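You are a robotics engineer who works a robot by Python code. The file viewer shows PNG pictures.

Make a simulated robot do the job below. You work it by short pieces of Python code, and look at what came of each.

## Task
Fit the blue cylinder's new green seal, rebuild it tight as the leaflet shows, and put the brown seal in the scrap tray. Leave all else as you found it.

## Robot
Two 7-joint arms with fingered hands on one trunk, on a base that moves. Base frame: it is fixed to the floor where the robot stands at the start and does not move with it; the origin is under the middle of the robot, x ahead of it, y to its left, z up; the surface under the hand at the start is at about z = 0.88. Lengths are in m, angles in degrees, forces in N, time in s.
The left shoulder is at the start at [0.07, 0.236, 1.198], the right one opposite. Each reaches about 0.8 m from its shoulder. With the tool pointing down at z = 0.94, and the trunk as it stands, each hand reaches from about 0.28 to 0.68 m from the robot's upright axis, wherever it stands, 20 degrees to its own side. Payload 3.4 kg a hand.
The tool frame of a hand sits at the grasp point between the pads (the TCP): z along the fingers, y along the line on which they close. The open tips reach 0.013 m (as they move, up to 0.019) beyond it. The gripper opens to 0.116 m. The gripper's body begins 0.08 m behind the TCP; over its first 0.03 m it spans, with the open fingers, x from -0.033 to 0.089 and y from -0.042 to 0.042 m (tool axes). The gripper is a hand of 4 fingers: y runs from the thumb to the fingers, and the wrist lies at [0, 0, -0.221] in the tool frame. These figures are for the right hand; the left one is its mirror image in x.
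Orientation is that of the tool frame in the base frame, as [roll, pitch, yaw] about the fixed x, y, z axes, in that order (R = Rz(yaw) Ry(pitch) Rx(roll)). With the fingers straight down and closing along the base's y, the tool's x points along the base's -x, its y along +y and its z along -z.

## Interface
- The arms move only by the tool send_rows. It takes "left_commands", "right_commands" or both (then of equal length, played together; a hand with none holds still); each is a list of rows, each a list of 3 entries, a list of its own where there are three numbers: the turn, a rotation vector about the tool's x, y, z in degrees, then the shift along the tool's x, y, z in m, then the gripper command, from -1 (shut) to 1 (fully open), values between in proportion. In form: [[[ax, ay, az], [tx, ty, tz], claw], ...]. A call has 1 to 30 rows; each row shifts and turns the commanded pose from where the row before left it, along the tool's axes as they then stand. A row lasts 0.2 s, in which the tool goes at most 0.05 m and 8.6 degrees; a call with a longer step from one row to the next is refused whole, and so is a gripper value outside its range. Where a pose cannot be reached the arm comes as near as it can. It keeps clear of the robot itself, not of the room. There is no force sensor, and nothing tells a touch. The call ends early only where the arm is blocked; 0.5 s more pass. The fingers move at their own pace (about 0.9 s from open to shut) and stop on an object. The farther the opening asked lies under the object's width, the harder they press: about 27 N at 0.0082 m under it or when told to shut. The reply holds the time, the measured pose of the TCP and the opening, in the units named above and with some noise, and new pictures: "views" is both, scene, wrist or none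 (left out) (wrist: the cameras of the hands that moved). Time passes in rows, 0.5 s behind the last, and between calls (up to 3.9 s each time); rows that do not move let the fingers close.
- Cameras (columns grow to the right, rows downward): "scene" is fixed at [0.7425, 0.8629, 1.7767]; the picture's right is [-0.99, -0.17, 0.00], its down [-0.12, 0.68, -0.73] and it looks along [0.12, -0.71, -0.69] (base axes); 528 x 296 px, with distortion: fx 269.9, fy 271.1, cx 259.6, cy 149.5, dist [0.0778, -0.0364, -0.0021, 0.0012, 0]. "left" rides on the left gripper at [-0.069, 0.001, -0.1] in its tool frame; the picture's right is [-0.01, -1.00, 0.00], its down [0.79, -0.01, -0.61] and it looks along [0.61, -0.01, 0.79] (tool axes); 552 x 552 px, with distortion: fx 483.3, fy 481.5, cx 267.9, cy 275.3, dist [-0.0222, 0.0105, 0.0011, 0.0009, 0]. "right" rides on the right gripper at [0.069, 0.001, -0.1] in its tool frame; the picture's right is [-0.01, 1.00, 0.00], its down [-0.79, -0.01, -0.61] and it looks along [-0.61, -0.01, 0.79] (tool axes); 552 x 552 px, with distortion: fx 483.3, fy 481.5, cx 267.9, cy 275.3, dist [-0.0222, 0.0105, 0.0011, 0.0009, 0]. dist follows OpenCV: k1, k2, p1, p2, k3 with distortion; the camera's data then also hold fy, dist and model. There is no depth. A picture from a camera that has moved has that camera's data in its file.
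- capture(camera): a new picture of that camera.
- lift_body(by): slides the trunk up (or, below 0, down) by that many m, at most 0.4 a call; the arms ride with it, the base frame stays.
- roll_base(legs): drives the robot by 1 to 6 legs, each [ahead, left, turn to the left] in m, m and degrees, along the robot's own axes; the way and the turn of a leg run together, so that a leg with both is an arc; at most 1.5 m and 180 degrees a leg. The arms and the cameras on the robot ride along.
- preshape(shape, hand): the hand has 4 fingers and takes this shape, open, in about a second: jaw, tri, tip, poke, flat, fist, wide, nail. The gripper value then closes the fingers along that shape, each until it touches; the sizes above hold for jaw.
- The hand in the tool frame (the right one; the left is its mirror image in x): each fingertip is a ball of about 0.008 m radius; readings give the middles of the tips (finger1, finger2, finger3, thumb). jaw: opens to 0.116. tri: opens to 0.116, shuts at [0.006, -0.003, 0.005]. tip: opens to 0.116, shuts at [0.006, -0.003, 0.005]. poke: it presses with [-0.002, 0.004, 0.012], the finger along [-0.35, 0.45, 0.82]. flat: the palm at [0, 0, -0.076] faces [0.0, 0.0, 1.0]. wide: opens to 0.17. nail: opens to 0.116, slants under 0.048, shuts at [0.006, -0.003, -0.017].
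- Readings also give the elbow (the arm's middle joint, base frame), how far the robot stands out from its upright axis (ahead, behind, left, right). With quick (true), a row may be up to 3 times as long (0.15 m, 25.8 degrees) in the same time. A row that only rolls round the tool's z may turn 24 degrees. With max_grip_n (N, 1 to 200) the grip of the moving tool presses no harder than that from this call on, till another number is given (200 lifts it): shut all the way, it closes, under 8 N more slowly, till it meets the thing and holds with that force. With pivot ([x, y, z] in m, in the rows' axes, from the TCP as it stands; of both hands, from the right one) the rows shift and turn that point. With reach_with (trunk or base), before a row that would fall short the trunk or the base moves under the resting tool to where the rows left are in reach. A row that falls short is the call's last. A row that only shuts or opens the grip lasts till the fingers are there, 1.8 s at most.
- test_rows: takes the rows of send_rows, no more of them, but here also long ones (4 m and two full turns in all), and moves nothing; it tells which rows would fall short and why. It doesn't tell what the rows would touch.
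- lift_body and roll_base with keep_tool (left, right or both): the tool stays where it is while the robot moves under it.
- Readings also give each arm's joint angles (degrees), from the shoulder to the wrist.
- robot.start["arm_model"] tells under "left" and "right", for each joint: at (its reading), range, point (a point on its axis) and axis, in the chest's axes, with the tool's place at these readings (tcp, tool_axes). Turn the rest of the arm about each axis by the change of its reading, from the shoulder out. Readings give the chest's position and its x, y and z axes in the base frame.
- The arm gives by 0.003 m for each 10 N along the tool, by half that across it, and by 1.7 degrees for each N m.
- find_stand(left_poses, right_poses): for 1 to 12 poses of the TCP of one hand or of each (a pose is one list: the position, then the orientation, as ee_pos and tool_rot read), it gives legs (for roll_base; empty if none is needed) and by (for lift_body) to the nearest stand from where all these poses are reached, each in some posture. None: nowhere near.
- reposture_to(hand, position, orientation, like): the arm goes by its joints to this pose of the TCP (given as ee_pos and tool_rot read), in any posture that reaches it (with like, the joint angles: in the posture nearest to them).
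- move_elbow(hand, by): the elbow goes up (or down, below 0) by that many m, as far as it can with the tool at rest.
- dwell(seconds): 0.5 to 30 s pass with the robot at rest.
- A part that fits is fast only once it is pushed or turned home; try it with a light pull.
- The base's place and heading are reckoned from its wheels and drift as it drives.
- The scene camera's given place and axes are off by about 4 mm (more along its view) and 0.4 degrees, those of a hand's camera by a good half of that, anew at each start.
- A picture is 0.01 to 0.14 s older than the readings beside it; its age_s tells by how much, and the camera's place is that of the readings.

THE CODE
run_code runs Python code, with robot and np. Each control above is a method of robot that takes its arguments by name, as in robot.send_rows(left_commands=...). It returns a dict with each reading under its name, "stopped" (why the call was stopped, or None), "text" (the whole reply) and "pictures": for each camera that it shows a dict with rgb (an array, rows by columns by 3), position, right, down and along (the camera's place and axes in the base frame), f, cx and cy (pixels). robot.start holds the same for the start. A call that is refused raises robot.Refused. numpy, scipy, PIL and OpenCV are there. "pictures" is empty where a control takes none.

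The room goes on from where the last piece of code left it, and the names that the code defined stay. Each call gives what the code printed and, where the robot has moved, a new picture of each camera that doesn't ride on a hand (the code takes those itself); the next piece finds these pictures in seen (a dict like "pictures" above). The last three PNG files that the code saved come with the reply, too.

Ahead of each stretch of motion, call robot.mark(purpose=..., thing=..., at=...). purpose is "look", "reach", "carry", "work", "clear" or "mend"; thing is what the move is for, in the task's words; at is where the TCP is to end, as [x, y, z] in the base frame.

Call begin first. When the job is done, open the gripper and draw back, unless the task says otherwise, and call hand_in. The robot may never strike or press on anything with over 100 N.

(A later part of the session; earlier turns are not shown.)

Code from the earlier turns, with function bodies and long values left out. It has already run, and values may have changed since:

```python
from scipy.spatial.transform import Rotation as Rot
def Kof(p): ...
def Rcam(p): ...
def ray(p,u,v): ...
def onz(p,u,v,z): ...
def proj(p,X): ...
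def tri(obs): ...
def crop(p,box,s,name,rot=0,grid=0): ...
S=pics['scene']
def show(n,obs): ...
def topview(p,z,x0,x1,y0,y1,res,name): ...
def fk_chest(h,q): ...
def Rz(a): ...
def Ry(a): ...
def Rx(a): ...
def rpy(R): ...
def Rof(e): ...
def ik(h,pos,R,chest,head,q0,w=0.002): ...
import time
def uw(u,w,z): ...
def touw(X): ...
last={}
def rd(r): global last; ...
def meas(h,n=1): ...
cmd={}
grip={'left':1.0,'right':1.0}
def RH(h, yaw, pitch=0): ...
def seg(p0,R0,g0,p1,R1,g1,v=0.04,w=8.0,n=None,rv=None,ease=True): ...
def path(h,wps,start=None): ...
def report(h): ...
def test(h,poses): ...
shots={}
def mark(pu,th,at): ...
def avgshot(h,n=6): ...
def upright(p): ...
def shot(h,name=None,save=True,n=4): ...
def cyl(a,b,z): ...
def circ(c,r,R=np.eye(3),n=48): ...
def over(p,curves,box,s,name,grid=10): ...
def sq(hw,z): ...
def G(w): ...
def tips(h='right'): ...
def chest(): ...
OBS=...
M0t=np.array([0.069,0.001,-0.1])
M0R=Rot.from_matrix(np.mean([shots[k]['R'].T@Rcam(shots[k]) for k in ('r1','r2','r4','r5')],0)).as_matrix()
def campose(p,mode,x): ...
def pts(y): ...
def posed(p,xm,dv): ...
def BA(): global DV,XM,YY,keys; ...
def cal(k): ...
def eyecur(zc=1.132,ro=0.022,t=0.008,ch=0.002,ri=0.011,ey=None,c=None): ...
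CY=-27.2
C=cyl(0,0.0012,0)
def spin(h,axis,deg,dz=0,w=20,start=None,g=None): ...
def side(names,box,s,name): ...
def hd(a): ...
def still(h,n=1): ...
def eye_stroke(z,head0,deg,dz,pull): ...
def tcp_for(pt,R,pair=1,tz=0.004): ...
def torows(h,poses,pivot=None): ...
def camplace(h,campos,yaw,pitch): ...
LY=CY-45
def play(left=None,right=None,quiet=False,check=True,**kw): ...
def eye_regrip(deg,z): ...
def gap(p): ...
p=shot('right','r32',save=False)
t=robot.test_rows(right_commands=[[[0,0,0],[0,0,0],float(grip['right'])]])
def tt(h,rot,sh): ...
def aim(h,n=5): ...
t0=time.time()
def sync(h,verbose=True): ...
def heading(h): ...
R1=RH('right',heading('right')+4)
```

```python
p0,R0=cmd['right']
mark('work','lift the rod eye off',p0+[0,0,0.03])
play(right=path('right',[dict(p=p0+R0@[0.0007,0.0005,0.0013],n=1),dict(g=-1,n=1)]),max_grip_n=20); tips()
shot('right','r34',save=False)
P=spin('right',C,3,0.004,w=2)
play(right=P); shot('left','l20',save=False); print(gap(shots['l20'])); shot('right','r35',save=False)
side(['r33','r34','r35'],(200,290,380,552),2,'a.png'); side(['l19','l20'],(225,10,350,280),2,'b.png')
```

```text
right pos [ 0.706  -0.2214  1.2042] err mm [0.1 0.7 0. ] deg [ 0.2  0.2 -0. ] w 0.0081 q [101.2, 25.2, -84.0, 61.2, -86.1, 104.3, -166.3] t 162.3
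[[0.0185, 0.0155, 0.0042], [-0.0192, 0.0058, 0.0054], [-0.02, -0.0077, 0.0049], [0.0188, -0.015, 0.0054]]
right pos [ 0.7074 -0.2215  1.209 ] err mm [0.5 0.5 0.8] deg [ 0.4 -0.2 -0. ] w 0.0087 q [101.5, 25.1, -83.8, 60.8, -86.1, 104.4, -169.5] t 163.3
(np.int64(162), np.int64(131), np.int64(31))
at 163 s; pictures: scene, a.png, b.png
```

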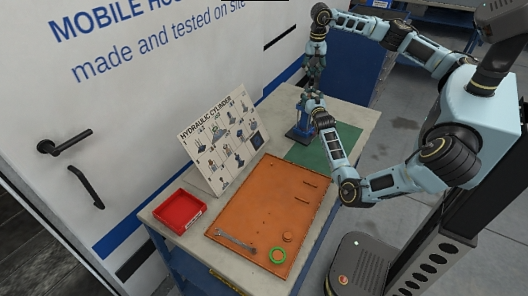

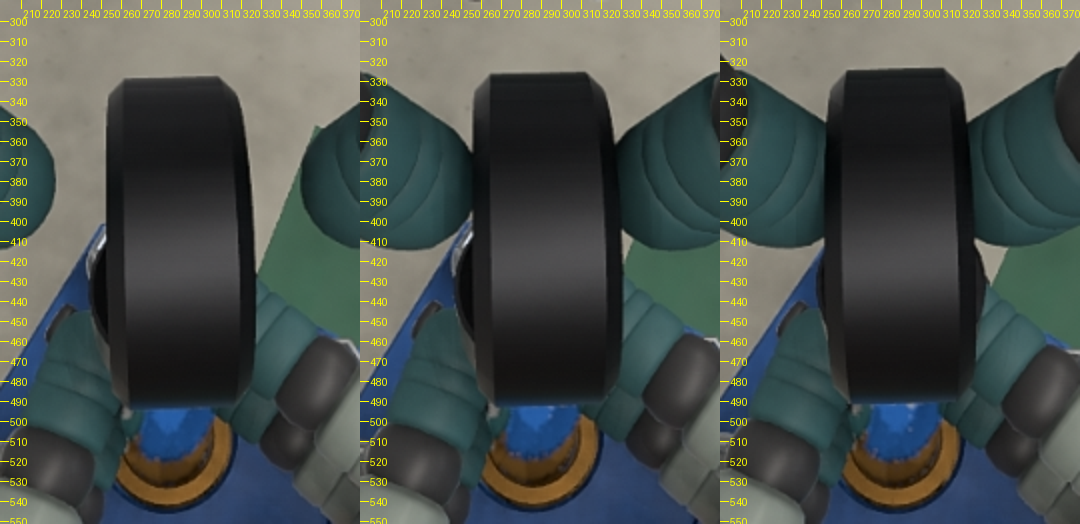

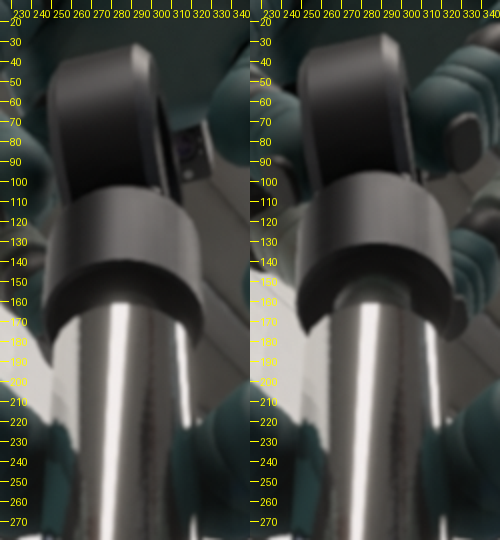

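```python
def curve(h,pts,R1=None,g1=None,v=0.035,w=7.5,r0=0.0,r1=1.0,start=None,rv=None,rad=0.04):
    # flowing path through corner points (rounded), turning between fractions r0..r1 of the way
    p0,R0,g0=start if start else (*cmd[h],grip[h])
    R1=R0 if R1 is None else R1; g1=g0 if g1 is None else g1
    Q=[p0]+[np.array(x,float) for x in pts]; D=[Q[0]]
    for i in range(1,len(Q)-1):
        a,b,c=Q[i-1],Q[i],Q[i+1]; ra=min(rad,0.45*np.linalg.norm(a-b)); rc=min(rad,0.45*np.linalg.norm(c-b))
        A_=b+(a-b)/np.linalg.norm(a-b)*ra; B_=b+(c-b)/np.linalg.norm(c-b)*rc
        D+=[(1-t)**2*A_+2*t*(1-t)*b+t*t*B_ for t in np.linspace(0,1,9)]
    D=np.array(D+[Q[-1]]); s=np.r_[0,np.cumsum(np.linalg.norm(np.diff(D,axis=0),axis=1))]; L=s[-1]
    if rv is None: rv=Rot.from_matrix(R0.T@R1).as_rotvec()
    ang=np.degrees(np.linalg.norm(rv))
    n=int(np.ceil(max(L/v,ang/w/(r1-r0),1)))
    wt=np.array([.3,.7]+[1]*max(n-2,0)+[.7,.3]) if n>=3 else np.ones(n)
    out=[]
    for k in np.cumsum(wt)/wt.sum():
        p=np.array([np.interp(k*L,s,D[:,j]) for j in range(3)]); f=np.clip((k-r0)/(r1-r0),0,1)
        out.append((p,R0@Rot.from_rotvec(rv*f).as_matrix(),g0+(g1-g0)*f))
    return out
EYE=uw(0.64,-0.25,0.88); Re=RH('right',222)
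pe=tcp_for(EYE+[0,0,0.0492],Re,tz=0.0045)
mark('carry','rod eye',pe)
p0=cmd['right'][0]
P=path('right',[dict(p=p0+[0,0,0.014],v=0.007)])
P+=curve('right',[p0+[0,0,0.035],np.r_[uw(0.68,-0.12,0)[:2],1.20],pe+[0,0,0.10],pe+[0,0,0.015]],Re,start=P[-1],r0=0.05,r1=0.7)
play(right=P,max_grip_n=27); tips(); shot('right','r36',save=False); crop(shots['r36'],(150,240,430,552),2,'a.png',grid=20)
```

```text
right pos [ 0.4904 -0.4808  0.9488] err mm [ 1.5 -0.   0.1] deg [ 0.1  0.1 -0. ] w 0.0087 q [78.1, 72.0, -97.5, 76.8, -89.4, 70.8, -148.0] t 168.2
[[0.0188, 0.0122, 0.0037], [-0.0188, 0.0046, 0.0045], [-0.0188, -0.0056, 0.0042], [0.018, -0.0136, 0.0028]]
at 168 s; pictures: scene, a.png
```

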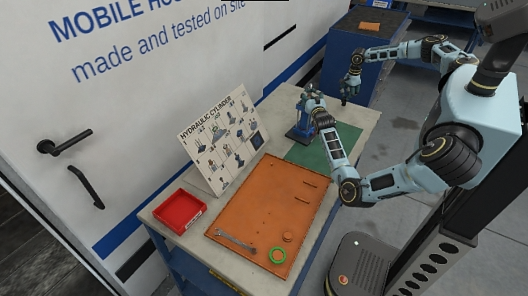

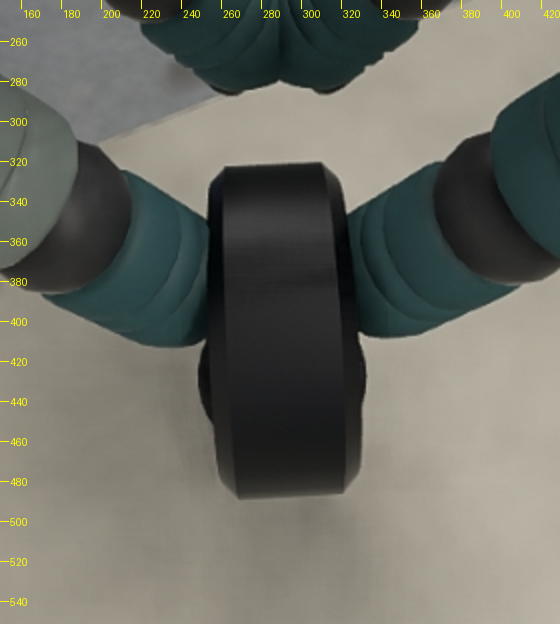

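```python
sync('right')
play(right=path('right',[dict(p=pe+[0,0,0.003],v=0.006)])); shot('right','r37',save=False)
play(right=path('right',[dict(p=pe-[0,0,0.002],v=0.0025)])); shot('right','r38',save=False); tips()
side(['r36','r37','r38'],(200,290,380,552),2,'a.png')
```

```text
sync right drift [ 0.1 -0.3  0.1] [ 0.  0. -0.] meas-aim [ 1.3  0.3 -0. ]
right pos [ 0.4896 -0.4805  0.9365] err mm [ 0.7  0.3 -0.2] deg [0.1 0.1 0. ] w 0.0087 q [76.7, 71.1, -97.8, 75.6, -89.2, 69.2, -148.3] t 169.3
right pos [ 0.4892 -0.4806  0.9319] err mm [0.3 0.2 0.2] deg [0.1 0.1 0. ] w 0.0087 q [76.1, 70.8, -97.9, 75.2, -89.1, 68.5, -148.3] t 170.2
[[0.0188, 0.0122, 0.0037], [-0.0188, 0.0046, 0.0045], [-0.0188, -0.0056, 0.0042], [0.0196, -0.013, 0.0035]]
at 170 s; pictures: scene, a.png
```

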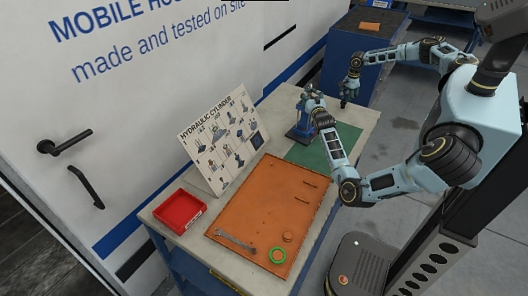

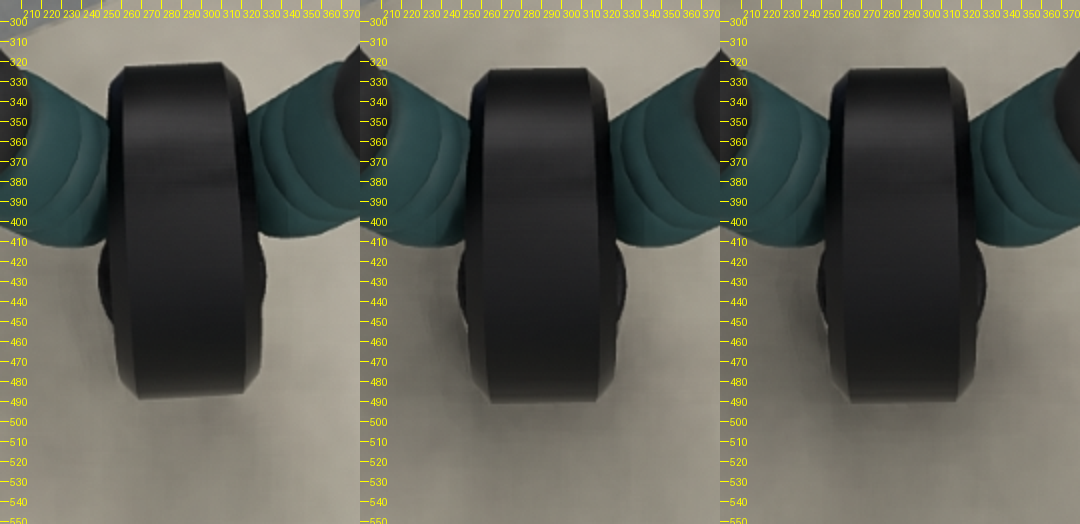

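```python
play(right=path('right',[dict(p=pe-[0,0,0.005],v=0.0015)])); shot('right','r39',save=False); tips()
print(shots['r37']['position'],shots['r38']['position'],shots['r39']['position'])
side(['r38','r39'],(150,250,430,552),2,'a.png')
```

```text
right pos [ 0.4893 -0.4808  0.9306] err mm [ 0.4 -0.   1.9] deg [ 0.1 -0.  -0.1] w 0.0087 q [75.9, 70.8, -97.8, 75.1, -89.0, 68.2, -148.5] t 171.0
[[0.0188, 0.0122, 0.0037], [-0.0188, 0.0046, 0.0045], [-0.0188, -0.0056, 0.0042], [0.0196, -0.013, 0.0035]]
[ 0.5418 -0.4349  1.0365] [ 0.5408 -0.4343  1.0315] [ 0.5397 -0.435   1.031 ]
at 171 s; pictures: scene, a.png
```

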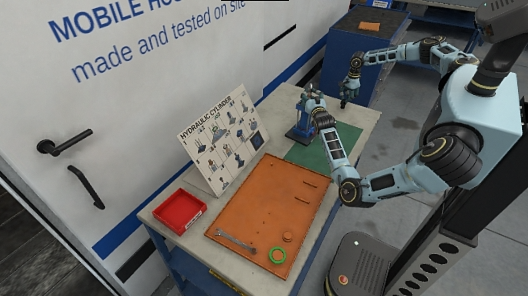

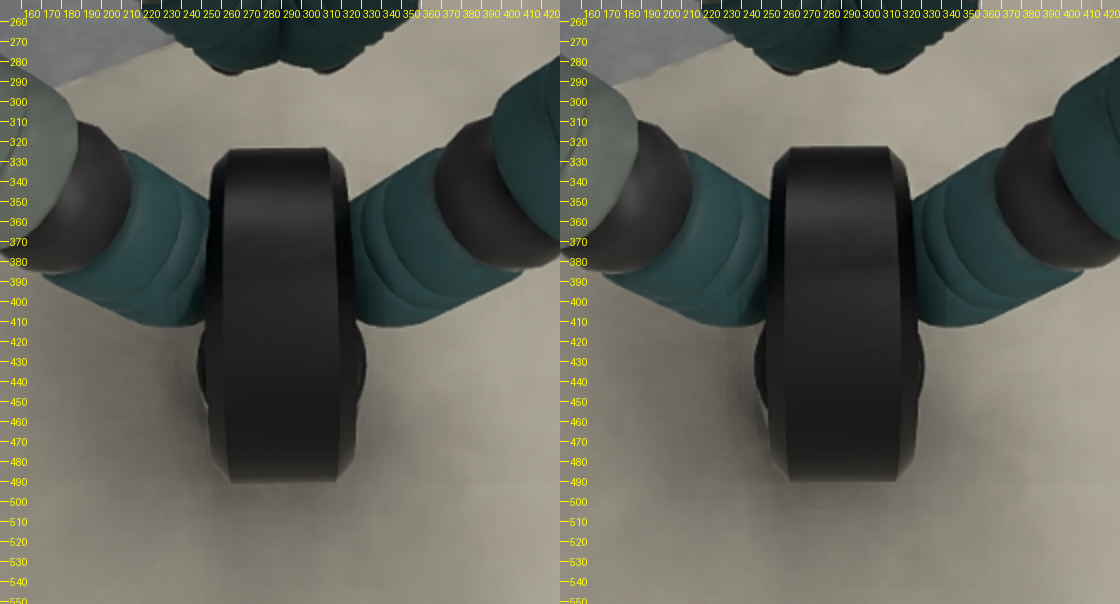

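```python
EYE_GRASP=(pe-[0,0,0.003],Re)
mark('clear','rod eye',pe+[0,0,0.04])
play(right=path('right',[dict(p=pe-[0,0,0.003],n=1),dict(g=G(0.03),n=1)])); shot('right','eye_placed',save=False)
R1=RH('right',270); p1=tcp_for(cyl(0,0,1.19),R1)
mark('reach','piston rod',tcp_for(cyl(0,0,1.155),R1))
P=curve('right',[pe+[0,0,0.10],np.r_[uw(0.68,-0.12,0)[:2],1.20],p1+[0,0,0.02],p1],R1,r0=0.25,r1=0.95,g1=G(0.028),v=0.04)
play(right=P); shot('right','r40',save=False); shot('left','l21',save=False)
side(['eye_placed','r40'],(170,290,410,552),2,'a.png'); crop(shots['l21'],(200,0,380,280),3,'b.png',grid=10)
```

```text
right pos [ 0.49   -0.4806  0.9315] err mm [1.1 0.2 0.8] deg [ 0.1 -0.   0. ] w 0.0297 q [75.9, 70.7, -97.8, 75.1, -89.1, 68.3, -148.5] t 172.3
right pos [ 0.7029 -0.2214  1.1945] err mm [-1.7  1.4  0.5] deg [ 0.1 -0.1  0.1] w 0.0277 q [101.1, 26.8, -85.5, 63.9, -85.3, 102.5, -163.0] t 176.2
at 176 s; pictures: scene, a.png, b.png
```

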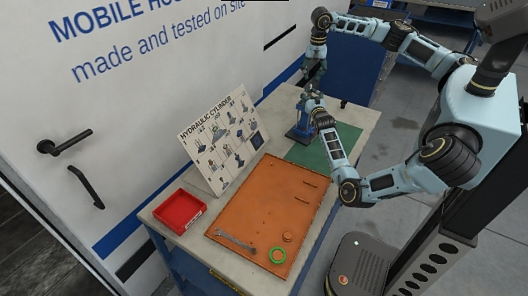

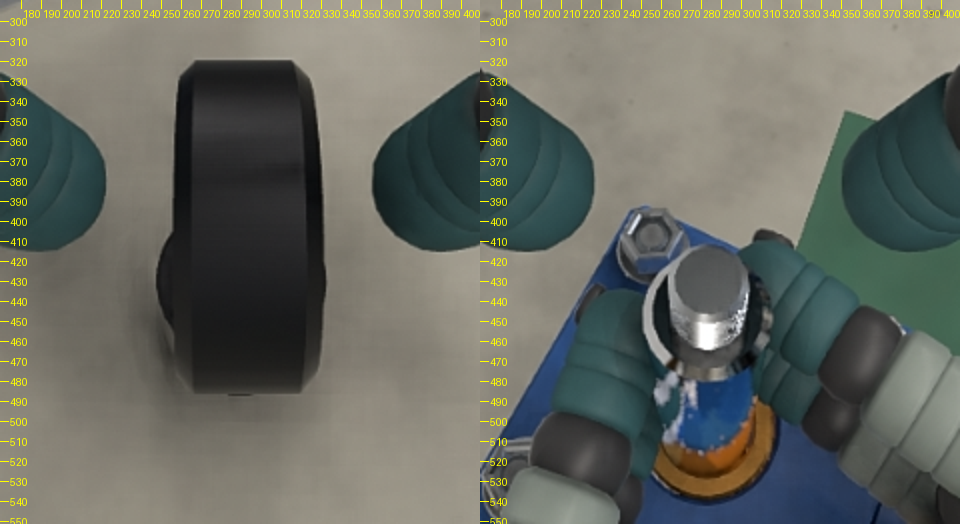

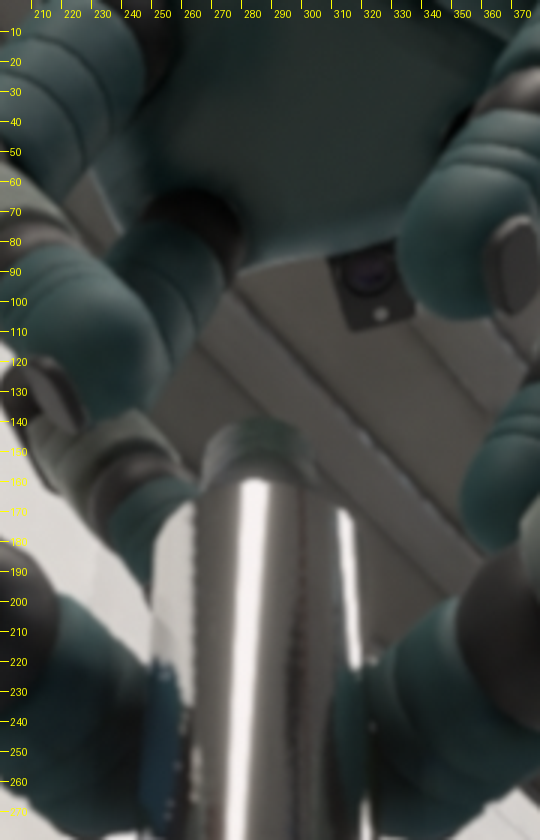

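```python
sync('right')
p1=tcp_for([0.7042,-0.2024,1.156],R1)
play(right=path('right',[dict(p=p1,g=G(0.022),v=0.015),dict(g=-1,n=1)]),max_grip_n=200); tips(); shot('right','r41',save=False); shot('left','l22',save=False)
crop(shots['r41'],(170,290,410,552),2,'a.png',grid=20); crop(shots['l22'],(170,50,410,280),2,'b.png',grid=20)
```

```text
sync right drift [-0.5 -0.1  0.3] [0.   0.   0.06] meas-aim [-1.2  1.5  0.2]
right pos [ 0.7041 -0.2216  1.159 ] err mm [-0.1 -0.2 -1. ] deg [ 0.  -0.2  0. ] w 0.0051 q [97.7, 28.2, -86.5, 66.9, -86.7, 98.9, -161.9] t 179.0
[[0.0192, 0.0112, 0.0041], [-0.019, 0.0045, 0.0035], [-0.0189, -0.0052, 0.0025], [0.0184, -0.0092, 0.0027]]
at 179 s; pictures: scene, a.png, b.png
```

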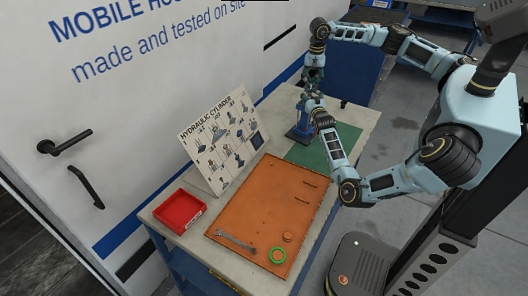

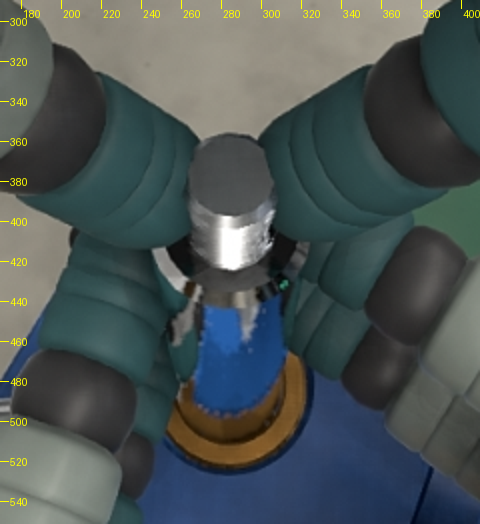

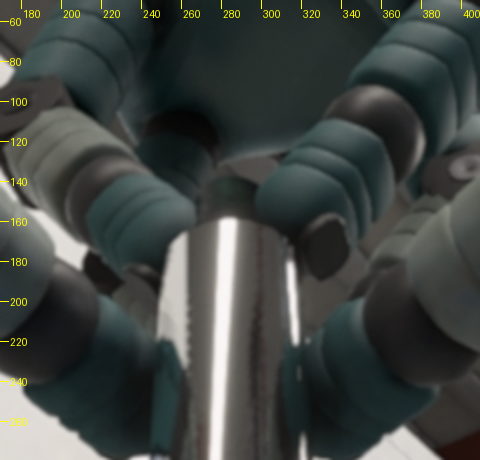

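```python
HOLD=(cmd['left'][0].copy(),cmd['left'][1].copy())
mark('carry','piston rod, back down',p1-[0,0,0.052])
play(left=path('left',[dict(g=G(0.05),n=1)])); report('right'); tips()
WATCH=camplace('left',cyl(0,0,1.085)-0.27*hd(LY),LY,50)
PL=path('left',[dict(p=HOLD[0]-0.07*hd(LY),v=0.03,ease=False),dict(p=WATCH[0],R=WATCH[1],g=1)])
PR=still('right',3)+path('right',[dict(p=tcp_for(cyl(0,0,1.156-0.047),R1),v=0.008)])
play(left=PL,right=PR); tips(); shot('left','l23',save=False); crop(shots['l23'],(150,100,420,400),3,'b.png',grid=20); print(last['left_elbow'])
```

```text
left pos [ 0.706  -0.2052  1.1092] err mm [ 0.1 -0.7 -0.6] deg [0.1 0.2 0.1] w 0.0503 q [30.0, 4.4, -48.3, 86.2, -145.6, 13.2, 81.2] t 180.2
right pos [ 0.7043 -0.2218  1.159 ] err mm [ 0.1 -0.4 -1. ] deg [-0.1 -0.  -0.1] w 0.0047 q [97.6, 28.2, -86.6, 67.0, -86.8, 98.8, -161.8] t 180.2
[[0.0192, 0.0112, 0.0041], [-0.019, 0.0045, 0.0035], [-0.0189, -0.0052, 0.0025], [0.0184, -0.0092, 0.0027]]
left pos [ 0.6598 -0.0624  1.0749] err mm [-0.2 -0.8  1.3] deg [-0.   0.1  0.2] w 0.1159 q [26.4, 18.1, -40.7, 119.5, -147.2, 73.6, 94.5] t 182.7
right pos [ 0.7039 -0.2231  1.1117] err mm [-0.7 -0.3 -1.3] deg [-0.1 -0.  -0.1] w 0.0047 q [93.2, 29.2, -88.2, 68.6, -88.9, 94.0, -161.6] t 182.7
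[[0.0192, 0.0112, 0.0041], [-0.019, 0.0045, 0.0035], [-0.0189, -0.0052, 0.0025], [0.0184, -0.0092, 0.0027]]
[0.5278, 0.3574, 1.07]
at 183 s; pictures: scene, b.png
```

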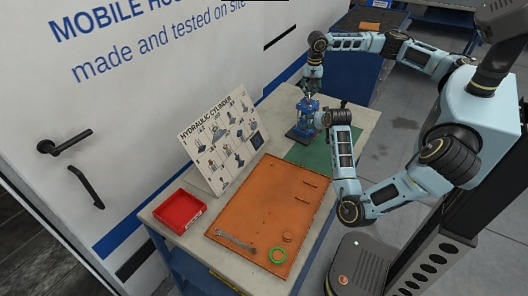

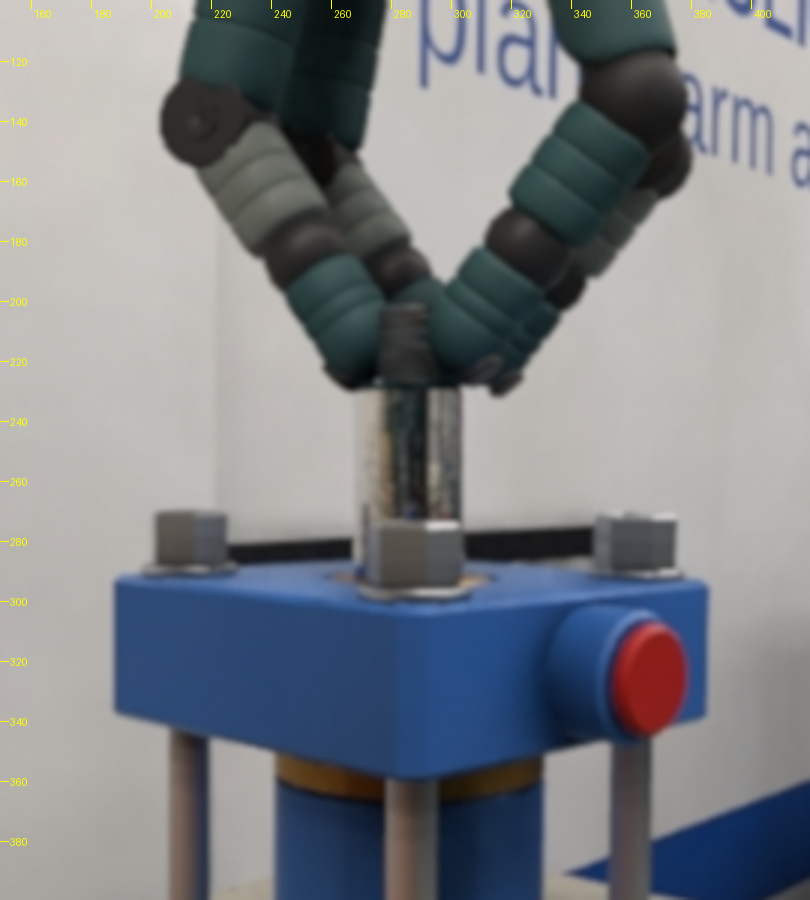

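```python
play(right=path('right',[dict(p=cmd['right'][0]-[0,0,0.004],n=2),dict(g=G(0.028),n=1)])); shot('left','l24',save=False); shot('right','r42',save=False)
sync('right')
C=np.array([0.7050,-0.2039,0])
NUT={'NL':(-1,1),'NR':(-1,-1),'FR':(1,-1),'FL':(1,1)}
def nutp(k,z): a,b=NUT[k]; return cyl(a*0.029,b*0.029,z)
R1=RH('right',CY+180); p1=tcp_for(nutp('NR',1.092),R1)
mark('reach','near right nut',tcp_for(nutp('NR',1.073),R1))
p0=cmd['right'][0]
P=path('right',[dict(p=p0+[0,0,0.022],n=2)])
P+=curve('right',[p1+[0,0,0.035],p1],R1,g1=G(0.024),start=P[-1],r1=0.85,v=0.02,w=8.4,rad=0.02)
play(right=P); shot('right','r43',save=False); shot('left','l25',save=False)
crop(shots['r43'],(130,290,470,552),3,'a.png',grid=10); crop(shots['r42'],(130,290,470,552),3,'c.png',grid=10); crop(shots['l25'],(170,150,470,330),3,'b.png',grid=20)
```

```text
right pos [ 0.7045 -0.2241  1.1089] err mm [-0.1 -1.3 -0.1] deg [ 0.  -0.  -0.1] w 0.0269 q [92.9, 29.3, -88.2, 68.6, -88.9, 93.7, -161.7] t 185.3
sync right drift [0.3 0.7 0.4] [ 0.    0.   -0.01] meas-aim [-0.4 -1.9 -0.5]
right pos [ 0.6499 -0.208   1.0972] err mm [ 0.8 -0.2  1.2] deg [ 0.1 -0.   0.2] w 0.025 q [91.7, 40.2, -89.0, 89.1, -88.7, 92.0, -35.0] t 189.9
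at 190 s; pictures: scene, a.png, c.png, b.png
```

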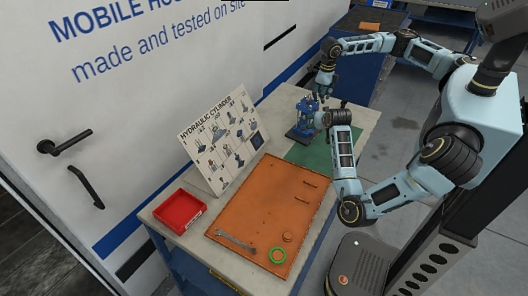

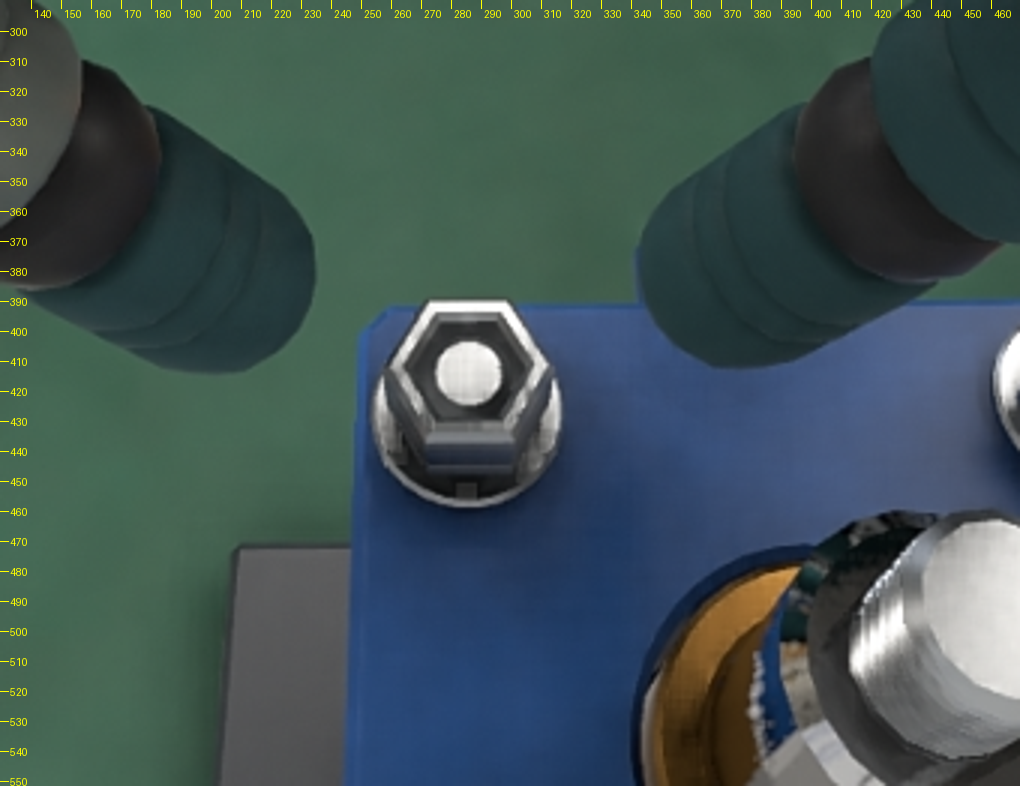

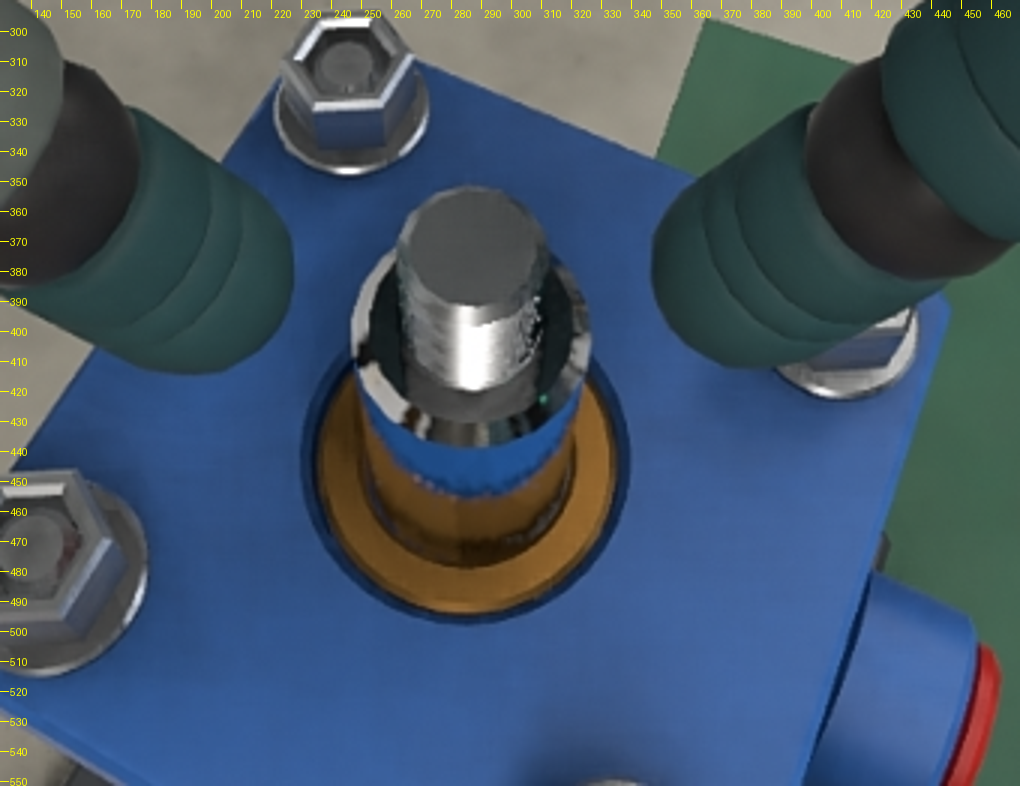

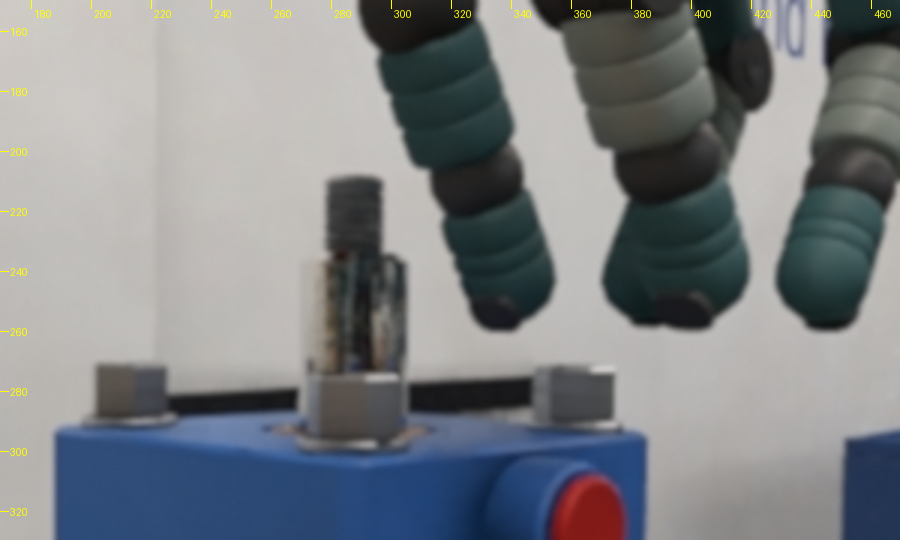

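```python
def h2(u,v): return (u/2-.25,v/2-.25)
OBS['r6']=dict(NR=h2(434,1019),FR=h2(738,1012))
OBS['r7']=dict(NL=h2(427,656),FL=h2(722,650),NR=h2(401,971),FR=h2(763,963))
OBS['r9']=dict(NL=h2(423,667),FL=h2(719,661),NR=h2(397,987),FR=h2(760,980))
OBS['r15']=dict(FL=h2(340,862),NL=h2(644,1047),mat=h2(737,603))
OBS['r16']=dict(NR=h2(338,875),FR=h2(651,1057))
OBS['r19']=dict(NR=h2(344,991),FL=h2(805,893))
OBS['r42']=dict(FR=(245.5,310.2),hole=(284.5,441.8),mat=(364.8,295.5))
OBS['r43']=dict(NR=(285.8,412.8))
shots['r42']['aim']=(shots['r42']['cmd'][0]+[0.0003,0.0007,0.0004],shots['r42']['cmd'][1]); shots['r43']['aim']=shots['r43']['cmd']
_campose=campose
def campose(p,mode,x):
    if 'aim' in p:
        t,Rt=p['aim']; Rt1=Rcam(p)@M0R.T; t=0.5*t+0.25*(p['position']-Rt1@M0t+p['tcp']); Rt=Rot.from_matrix([Rt1,p['R'],Rt]).mean().as_matrix()
        Rc=Rt@M0R@Rot.from_rotvec(x[3:6]).as_matrix()
        q=dict(p); q['position']=t+Rt@(M0t+x[:3]); q['right'],q['down'],q['along']=Rc.T; return q
    return _campose(p,mode,x)
BA()
D=pts(YY)
for k,o in OBS.items(): print(k,{n:(proj(cal(k),D[n])[0]-uv).round(1).tolist() for n,uv in o.items()})
```

```text
rms px 0.69 mount [-3.3  0.9  0.4] [-0.49 -0.01 -0.03] cyl [  0.7046  -0.2045 -26.9042   0.0288   1.0747   1.0614] [ 0.6356 -0.3841  0.8766]
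r1 [ 0.4 -0.   0.7] [ 0.06 -0.11 -0.04]
r2 [0.1 0.1 0.3] [ 0.06 -0.05 -0.05]
r4 [ 0.6  0.3 -0.7] [-0.16 -0.05  0.14]
r5 [0.3 0.3 0.2] [ 0.05 -0.01 -0.01]
r6 [-0.7  0.5 -0.3] [0.03 0.05 0.01]
r7 [-0.1 -0.3  0.2] [-0.03  0.02  0.01]
r9 [-0.3 -0.5  0.4] [-0.06  0.03  0.03]
r15 [-0.   0.5 -0.1] [-0.    0.03  0.06]
r16 [ 0.4 -0.2 -0.4] [-0.01 -0.01 -0.11]
r19 [ 0.1 -0.1  0.1] [-0.01 -0.   -0.01]
r42 [-0.6 -0.5 -0.4] [ 0.05  0.05 -0.02]
r43 [-0.1 -0.1  0. ] [-0.    0.01  0.  ]
r1 {'NL': [0.7, 0.0], 'NR': [-0.0, -0.7], 'FR': [0.1, -0.6], 'tport': [-1.1, 1.0], 'hole': [1.2, -0.4], 'bport': [-1.5, 0.8], 'pNR': [-0.2, -0.5], 'pNL': [0.1, 0.0], 'mat': [0.6, -0.1]}
r2 {'NL': [0.1, 0.1], 'NR': [0.5, -0.2], 'FR': [0.5, -0.4], 'FL': [-0.2, -0.2], 'tport': [-1.5, -0.3], 'hole': [1.0, 1.1], 'bport': [-0.2, -0.4], 'pNR': [0.2, 0.3], 'pNL': [-0.1, -0.0], 'mat': [-0.3, -0.2]}
r4 {'NL': [-1.2, -0.4], 'NR': [-0.6, -0.4], 'FR': [-0.3, 0.1], 'hole': [-1.1, -0.8], 'tport': [2.7, 1.0], 'bport': [0.8, 0.7]}
r5 {'NL': [0.7, 0.9], 'FL': [0.0, 0.9], 'FR': [-0.0, 0.2], 'hole': [0.8, -2.4], 'tport': [-1.5, 0.2]}
r6 {'NR': [0.2, 0.0], 'FR': [-0.4, 0.0]}
r7 {'NL': [-0.9, 0.3], 'FL': [0.5, 0.5], 'NR': [-0.2, -0.4], 'FR': [0.5, -0.3]}
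r9 {'NL': [-0.9, 0.6], 'FL': [0.8, 0.8], 'NR': [-0.7, -0.2], 'FR': [0.8, -0.8]}
r15 {'FL': [-0.3, 0.7], 'NL': [0.2, -0.4], 'mat': [0.1, -0.3]}
r16 {'NR': [0.8, -0.8], 'FR': [-0.6, 0.8]}
r19 {'NR': [-0.1, -0.1], 'FL': [0.1, 0.1]}
r42 {'FR': [-0.2, 0.4], 'hole': [0.3, -0.5], 'mat': [0.2, 0.4]}
r43 {'NR': [-0.0, -0.0]}
at 190 s; pictures: none, as the robot has not moved
```

```python
C=np.array([0.7047,-0.2043,0]);CY=-26.9
def nutp(k,z): a,b=NUT[k]; return cyl(a*0.0289,b*0.0289,z)
sync('right')
R1=RH('right',CY+210); p1=tcp_for(nutp('NR',1.078),R1,tz=0)
play(right=path('right',[dict(p=p1,R=R1,g=G(0.022),v=0.006)])); shot('right','r44',save=False); shot('left','l26',save=False)
mark('work','loosen the near right nut',p1)
play(right=path('right',[dict(g=-1,n=1)]),max_grip_n=200); tips(); shot('right','r45',save=False)
play(right=spin('right',nutp('NR',0),25,w=6)); tips(); shot('right','r46',save=False); shot('left','l27',save=False)
side(['r44','r45','r46'],(210,320,370,470),3,'a.png'); side(['l26','l27'],(290,210,430,320),4,'b.png')
```

```text
sync right drift [-0.3 -0.3 -0.3] [0.   0.   0.05] meas-aim [1.1 0.  1.5]
right pos [ 0.6459 -0.2184  1.0791] err mm [-1.  -0.4  1.1] deg [ 0.2  0.2 -0.1] w 0.0223 q [91.3, 41.5, -91.3, 88.9, -88.9, 89.6, -66.3] t 191.4
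right pos [ 0.6461 -0.2184  1.0792] err mm [-0.8 -0.4  1.2] deg [ 0.2  0.2 -0.2] w 0.0054 q [91.3, 41.4, -91.3, 88.9, -88.9, 89.6, -66.3] t 192.6
[[0.0182, 0.0092, 0.0044], [-0.0191, 0.0048, 0.0048], [-0.0187, -0.0047, 0.0041], [0.0174, -0.0101, 0.0026]]
right pos [ 0.6467 -0.2263  1.0845] err mm [-2.4 -0.4  6.5] deg [ 0.3 -0.4 -0.6] w 0.0055 q [91.1, 41.6, -90.5, 87.2, -89.1, 90.0, -92.9] t 194.4
[[0.0192, 0.007, 0.0033], [-0.0185, 0.0032, 0.0024], [-0.0182, -0.0036, 0.0037], [0.0202, -0.0063, 0.0018]]
at 194 s; pictures: scene, a.png, b.png
```

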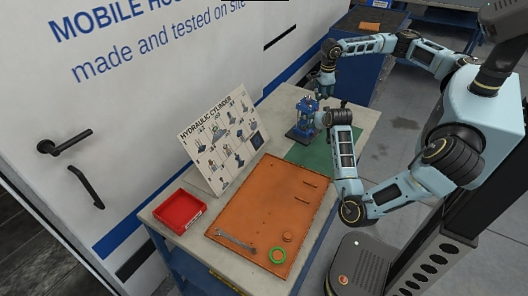

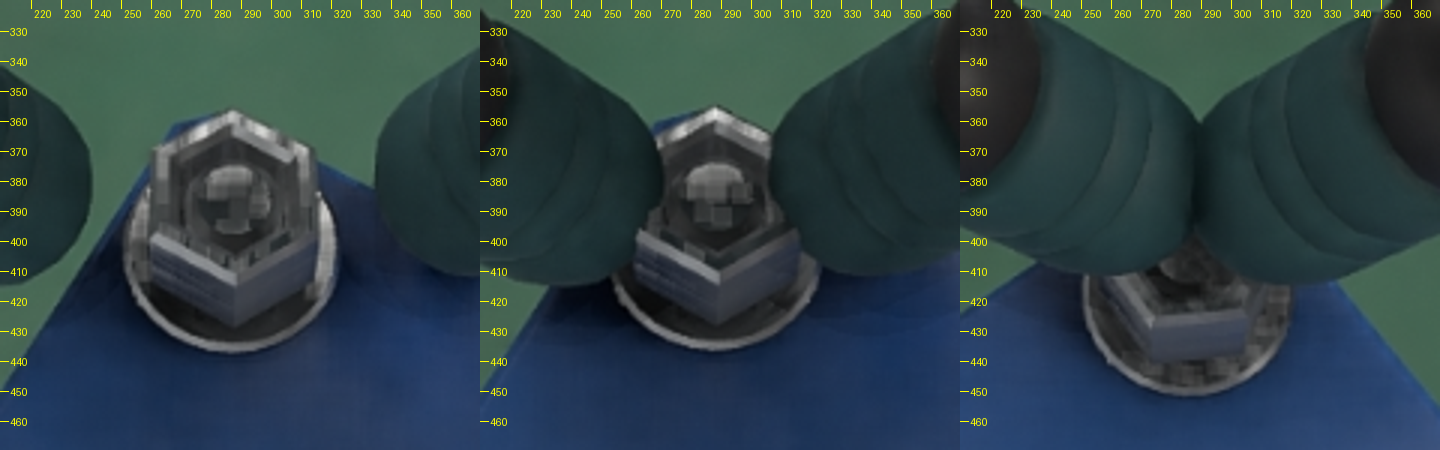

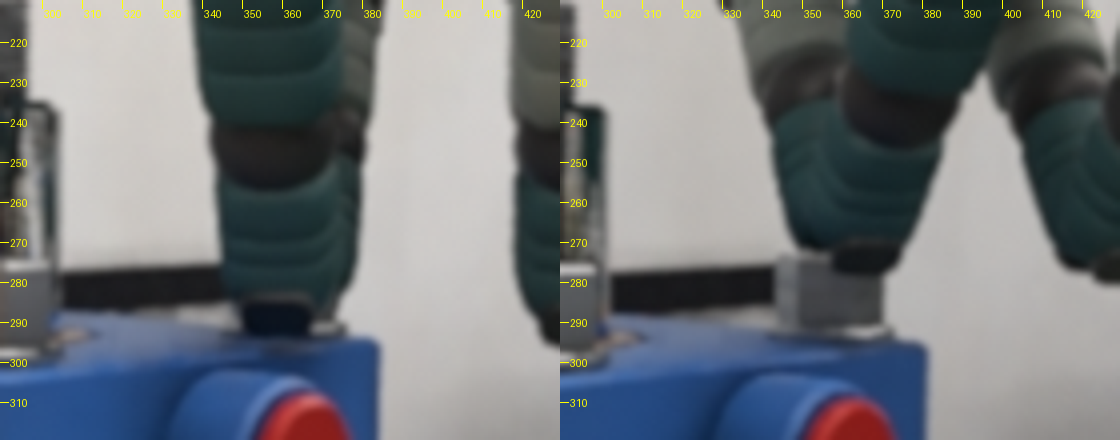

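```python
mark('clear','near right nut',cmd['right'][0]+[0,0,0.02])
play(right=path('right',[dict(p=cmd['right'][0]+[0,0,0.007],n=1),dict(p=cmd['right'][0]+[0,0,0.02],g=G(0.024),n=2)])); report('left')
sync('right'); p=shot('right','r47',save=False); p['aim']=cmd['right']; shot('left','l28',save=False)
def hexa(k,z,a0,r=0.0075): return np.array([nutp(k,z)+r*hd(CY+30+a0+60*i) for i in range(7)])
over(cal('r47'),[hexa('NR',1.0747,0),sq(0.04,1.062),sq(0.075,0.891),circ(cyl(0,0,1.062),0.016)],(130,290,470,552),3,'a.png')
side(['l25','l28'],(170,190,430,320),3,'b.png')
```

```text
right pos [ 0.649  -0.2276  1.0994] err mm [-0.1 -1.7  1.4] deg [ 0.2  0.1 -0. ] w 0.0244 q [92.5, 41.6, -89.7, 87.5, -88.1, 92.0, -93.0] t 195.6
left pos [ 0.6586 -0.0617  1.0744] err mm [-1.4 -0.1  0.8] deg [-0.   0.1  0.3] w 0.1159 q [26.0, 18.1, -40.7, 119.2, -147.3, 73.3, 94.2] t 195.6
sync right drift [0.2 0.1 0.1] [0. 0. 0.] meas-aim [-0.3 -1.7  1.3]
at 196 s; pictures: scene, a.png, b.png
```

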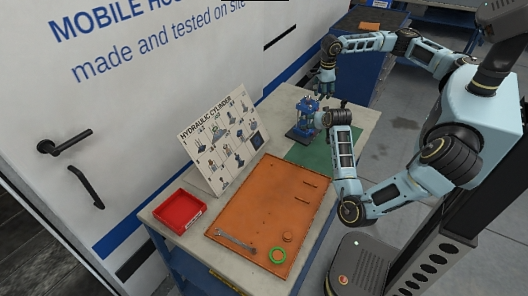

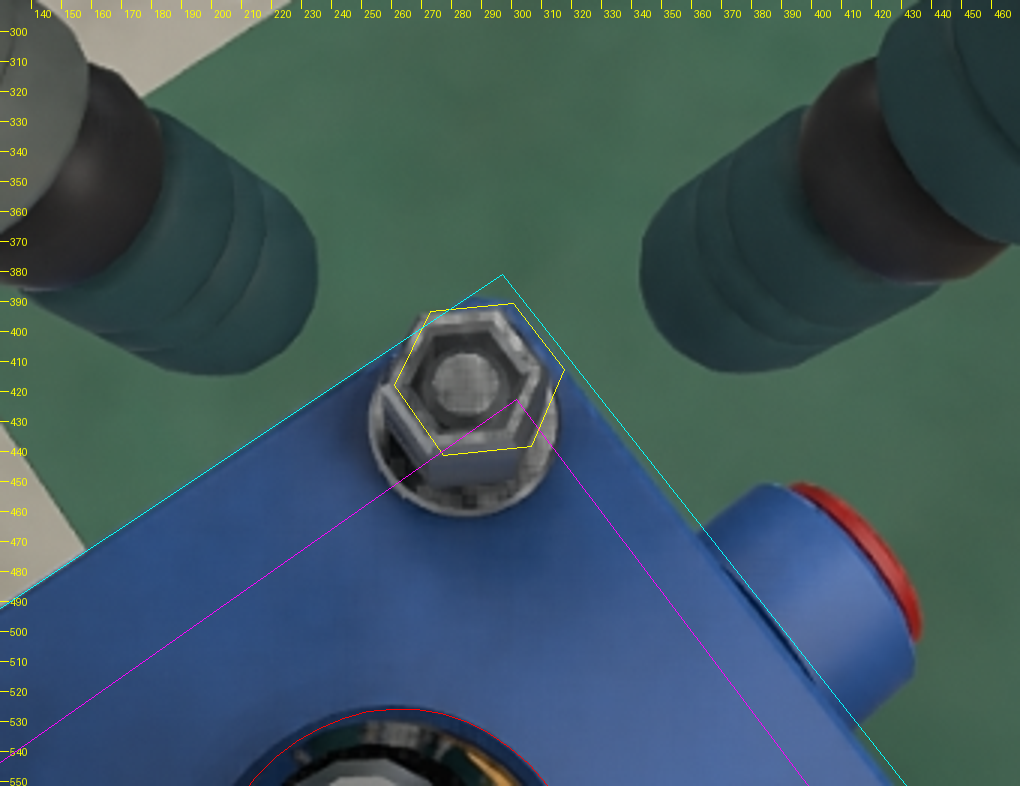

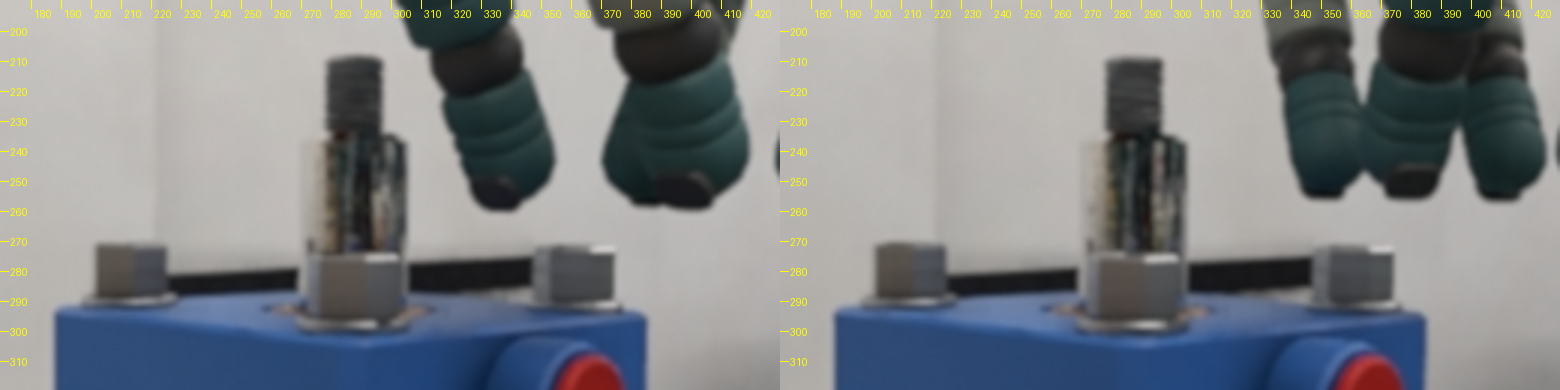

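```python
def t3(n,obs):
    X,e=tri([(cal(k) if k!='S' else S,*h2(u,v)) if k!='S' else (S,u,v) for k,u,v in obs]); print(n,X.round(4),touw(X).round(3),[x.tolist() for x in e]); return X
t3('ring',[('r6',314,116),('r5',226,229),('r19',845,102),('r16',777,65),('S',253.3,249.7)])
t3('open',[('r6',512,103),('r5',410,204),('S',216.5,231)])
t3('green',[('r19',734,87),('r16',668,58),('S',277,254.7)])
for n,k,u,v,z in [('ring','r6',314,116,.888),('open','r6',512,103,.886),('ring','r5',226,229,.888),('open','r5',410,204,.886),('rib1a','r19',501,373,.889),('rib1b','r19',602,401,.889),('rib2a','r19',571,282,.889),('rib2b','r19',664,303,.889),('green','r19',734,87,.895)]:
    X=onz(cal(k),*h2(u,v),z); print(n,X.round(4),touw(X).round(3))
crop(shots['r19'],(230,15,450,220),5,'a.png',grid=10); crop(shots['r6'],(140,35,290,130),7,'b.png',grid=10)
```

```text
ring [0.8306 0.4375 0.8945] [0.611 0.713 0.894] [[1.7, -0.7], [2.3, 1.8], [1.8, -0.9], [0.7, -2.0], [2.2, 1.0]]
open [0.9731 0.3918 0.8915] [0.761 0.723 0.892] [[1.9, -2.0], [3.2, -1.0], [2.2, 1.3]]
green [0.7523 0.4397 0.896 ] [0.538 0.686 0.896] [[2.3, 1.3], [1.0, -1.2], [1.4, 0.3]]
ring [0.8304 0.4487 0.888 ] [0.607 0.723 0.888]
open [0.9723 0.3972 0.886 ] [0.758 0.727 0.886]
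ring [0.8319 0.4541 0.888 ] [0.606 0.728 0.888]
open [0.9711 0.4002 0.886 ] [0.756 0.73  0.886]
rib1a [0.6275 0.134  0.889 ] [0.534 0.356 0.889]
rib1b [0.6837 0.1188 0.889 ] [0.592 0.362 0.889]
rib2a [0.6564 0.2162 0.889 ] [0.531 0.443 0.889]
rib2b [0.7118 0.2032 0.889 ] [0.587 0.451 0.889]
green [0.7491 0.4451 0.895 ] [0.533 0.69  0.895]
at 196 s; pictures: a.png, b.png
```

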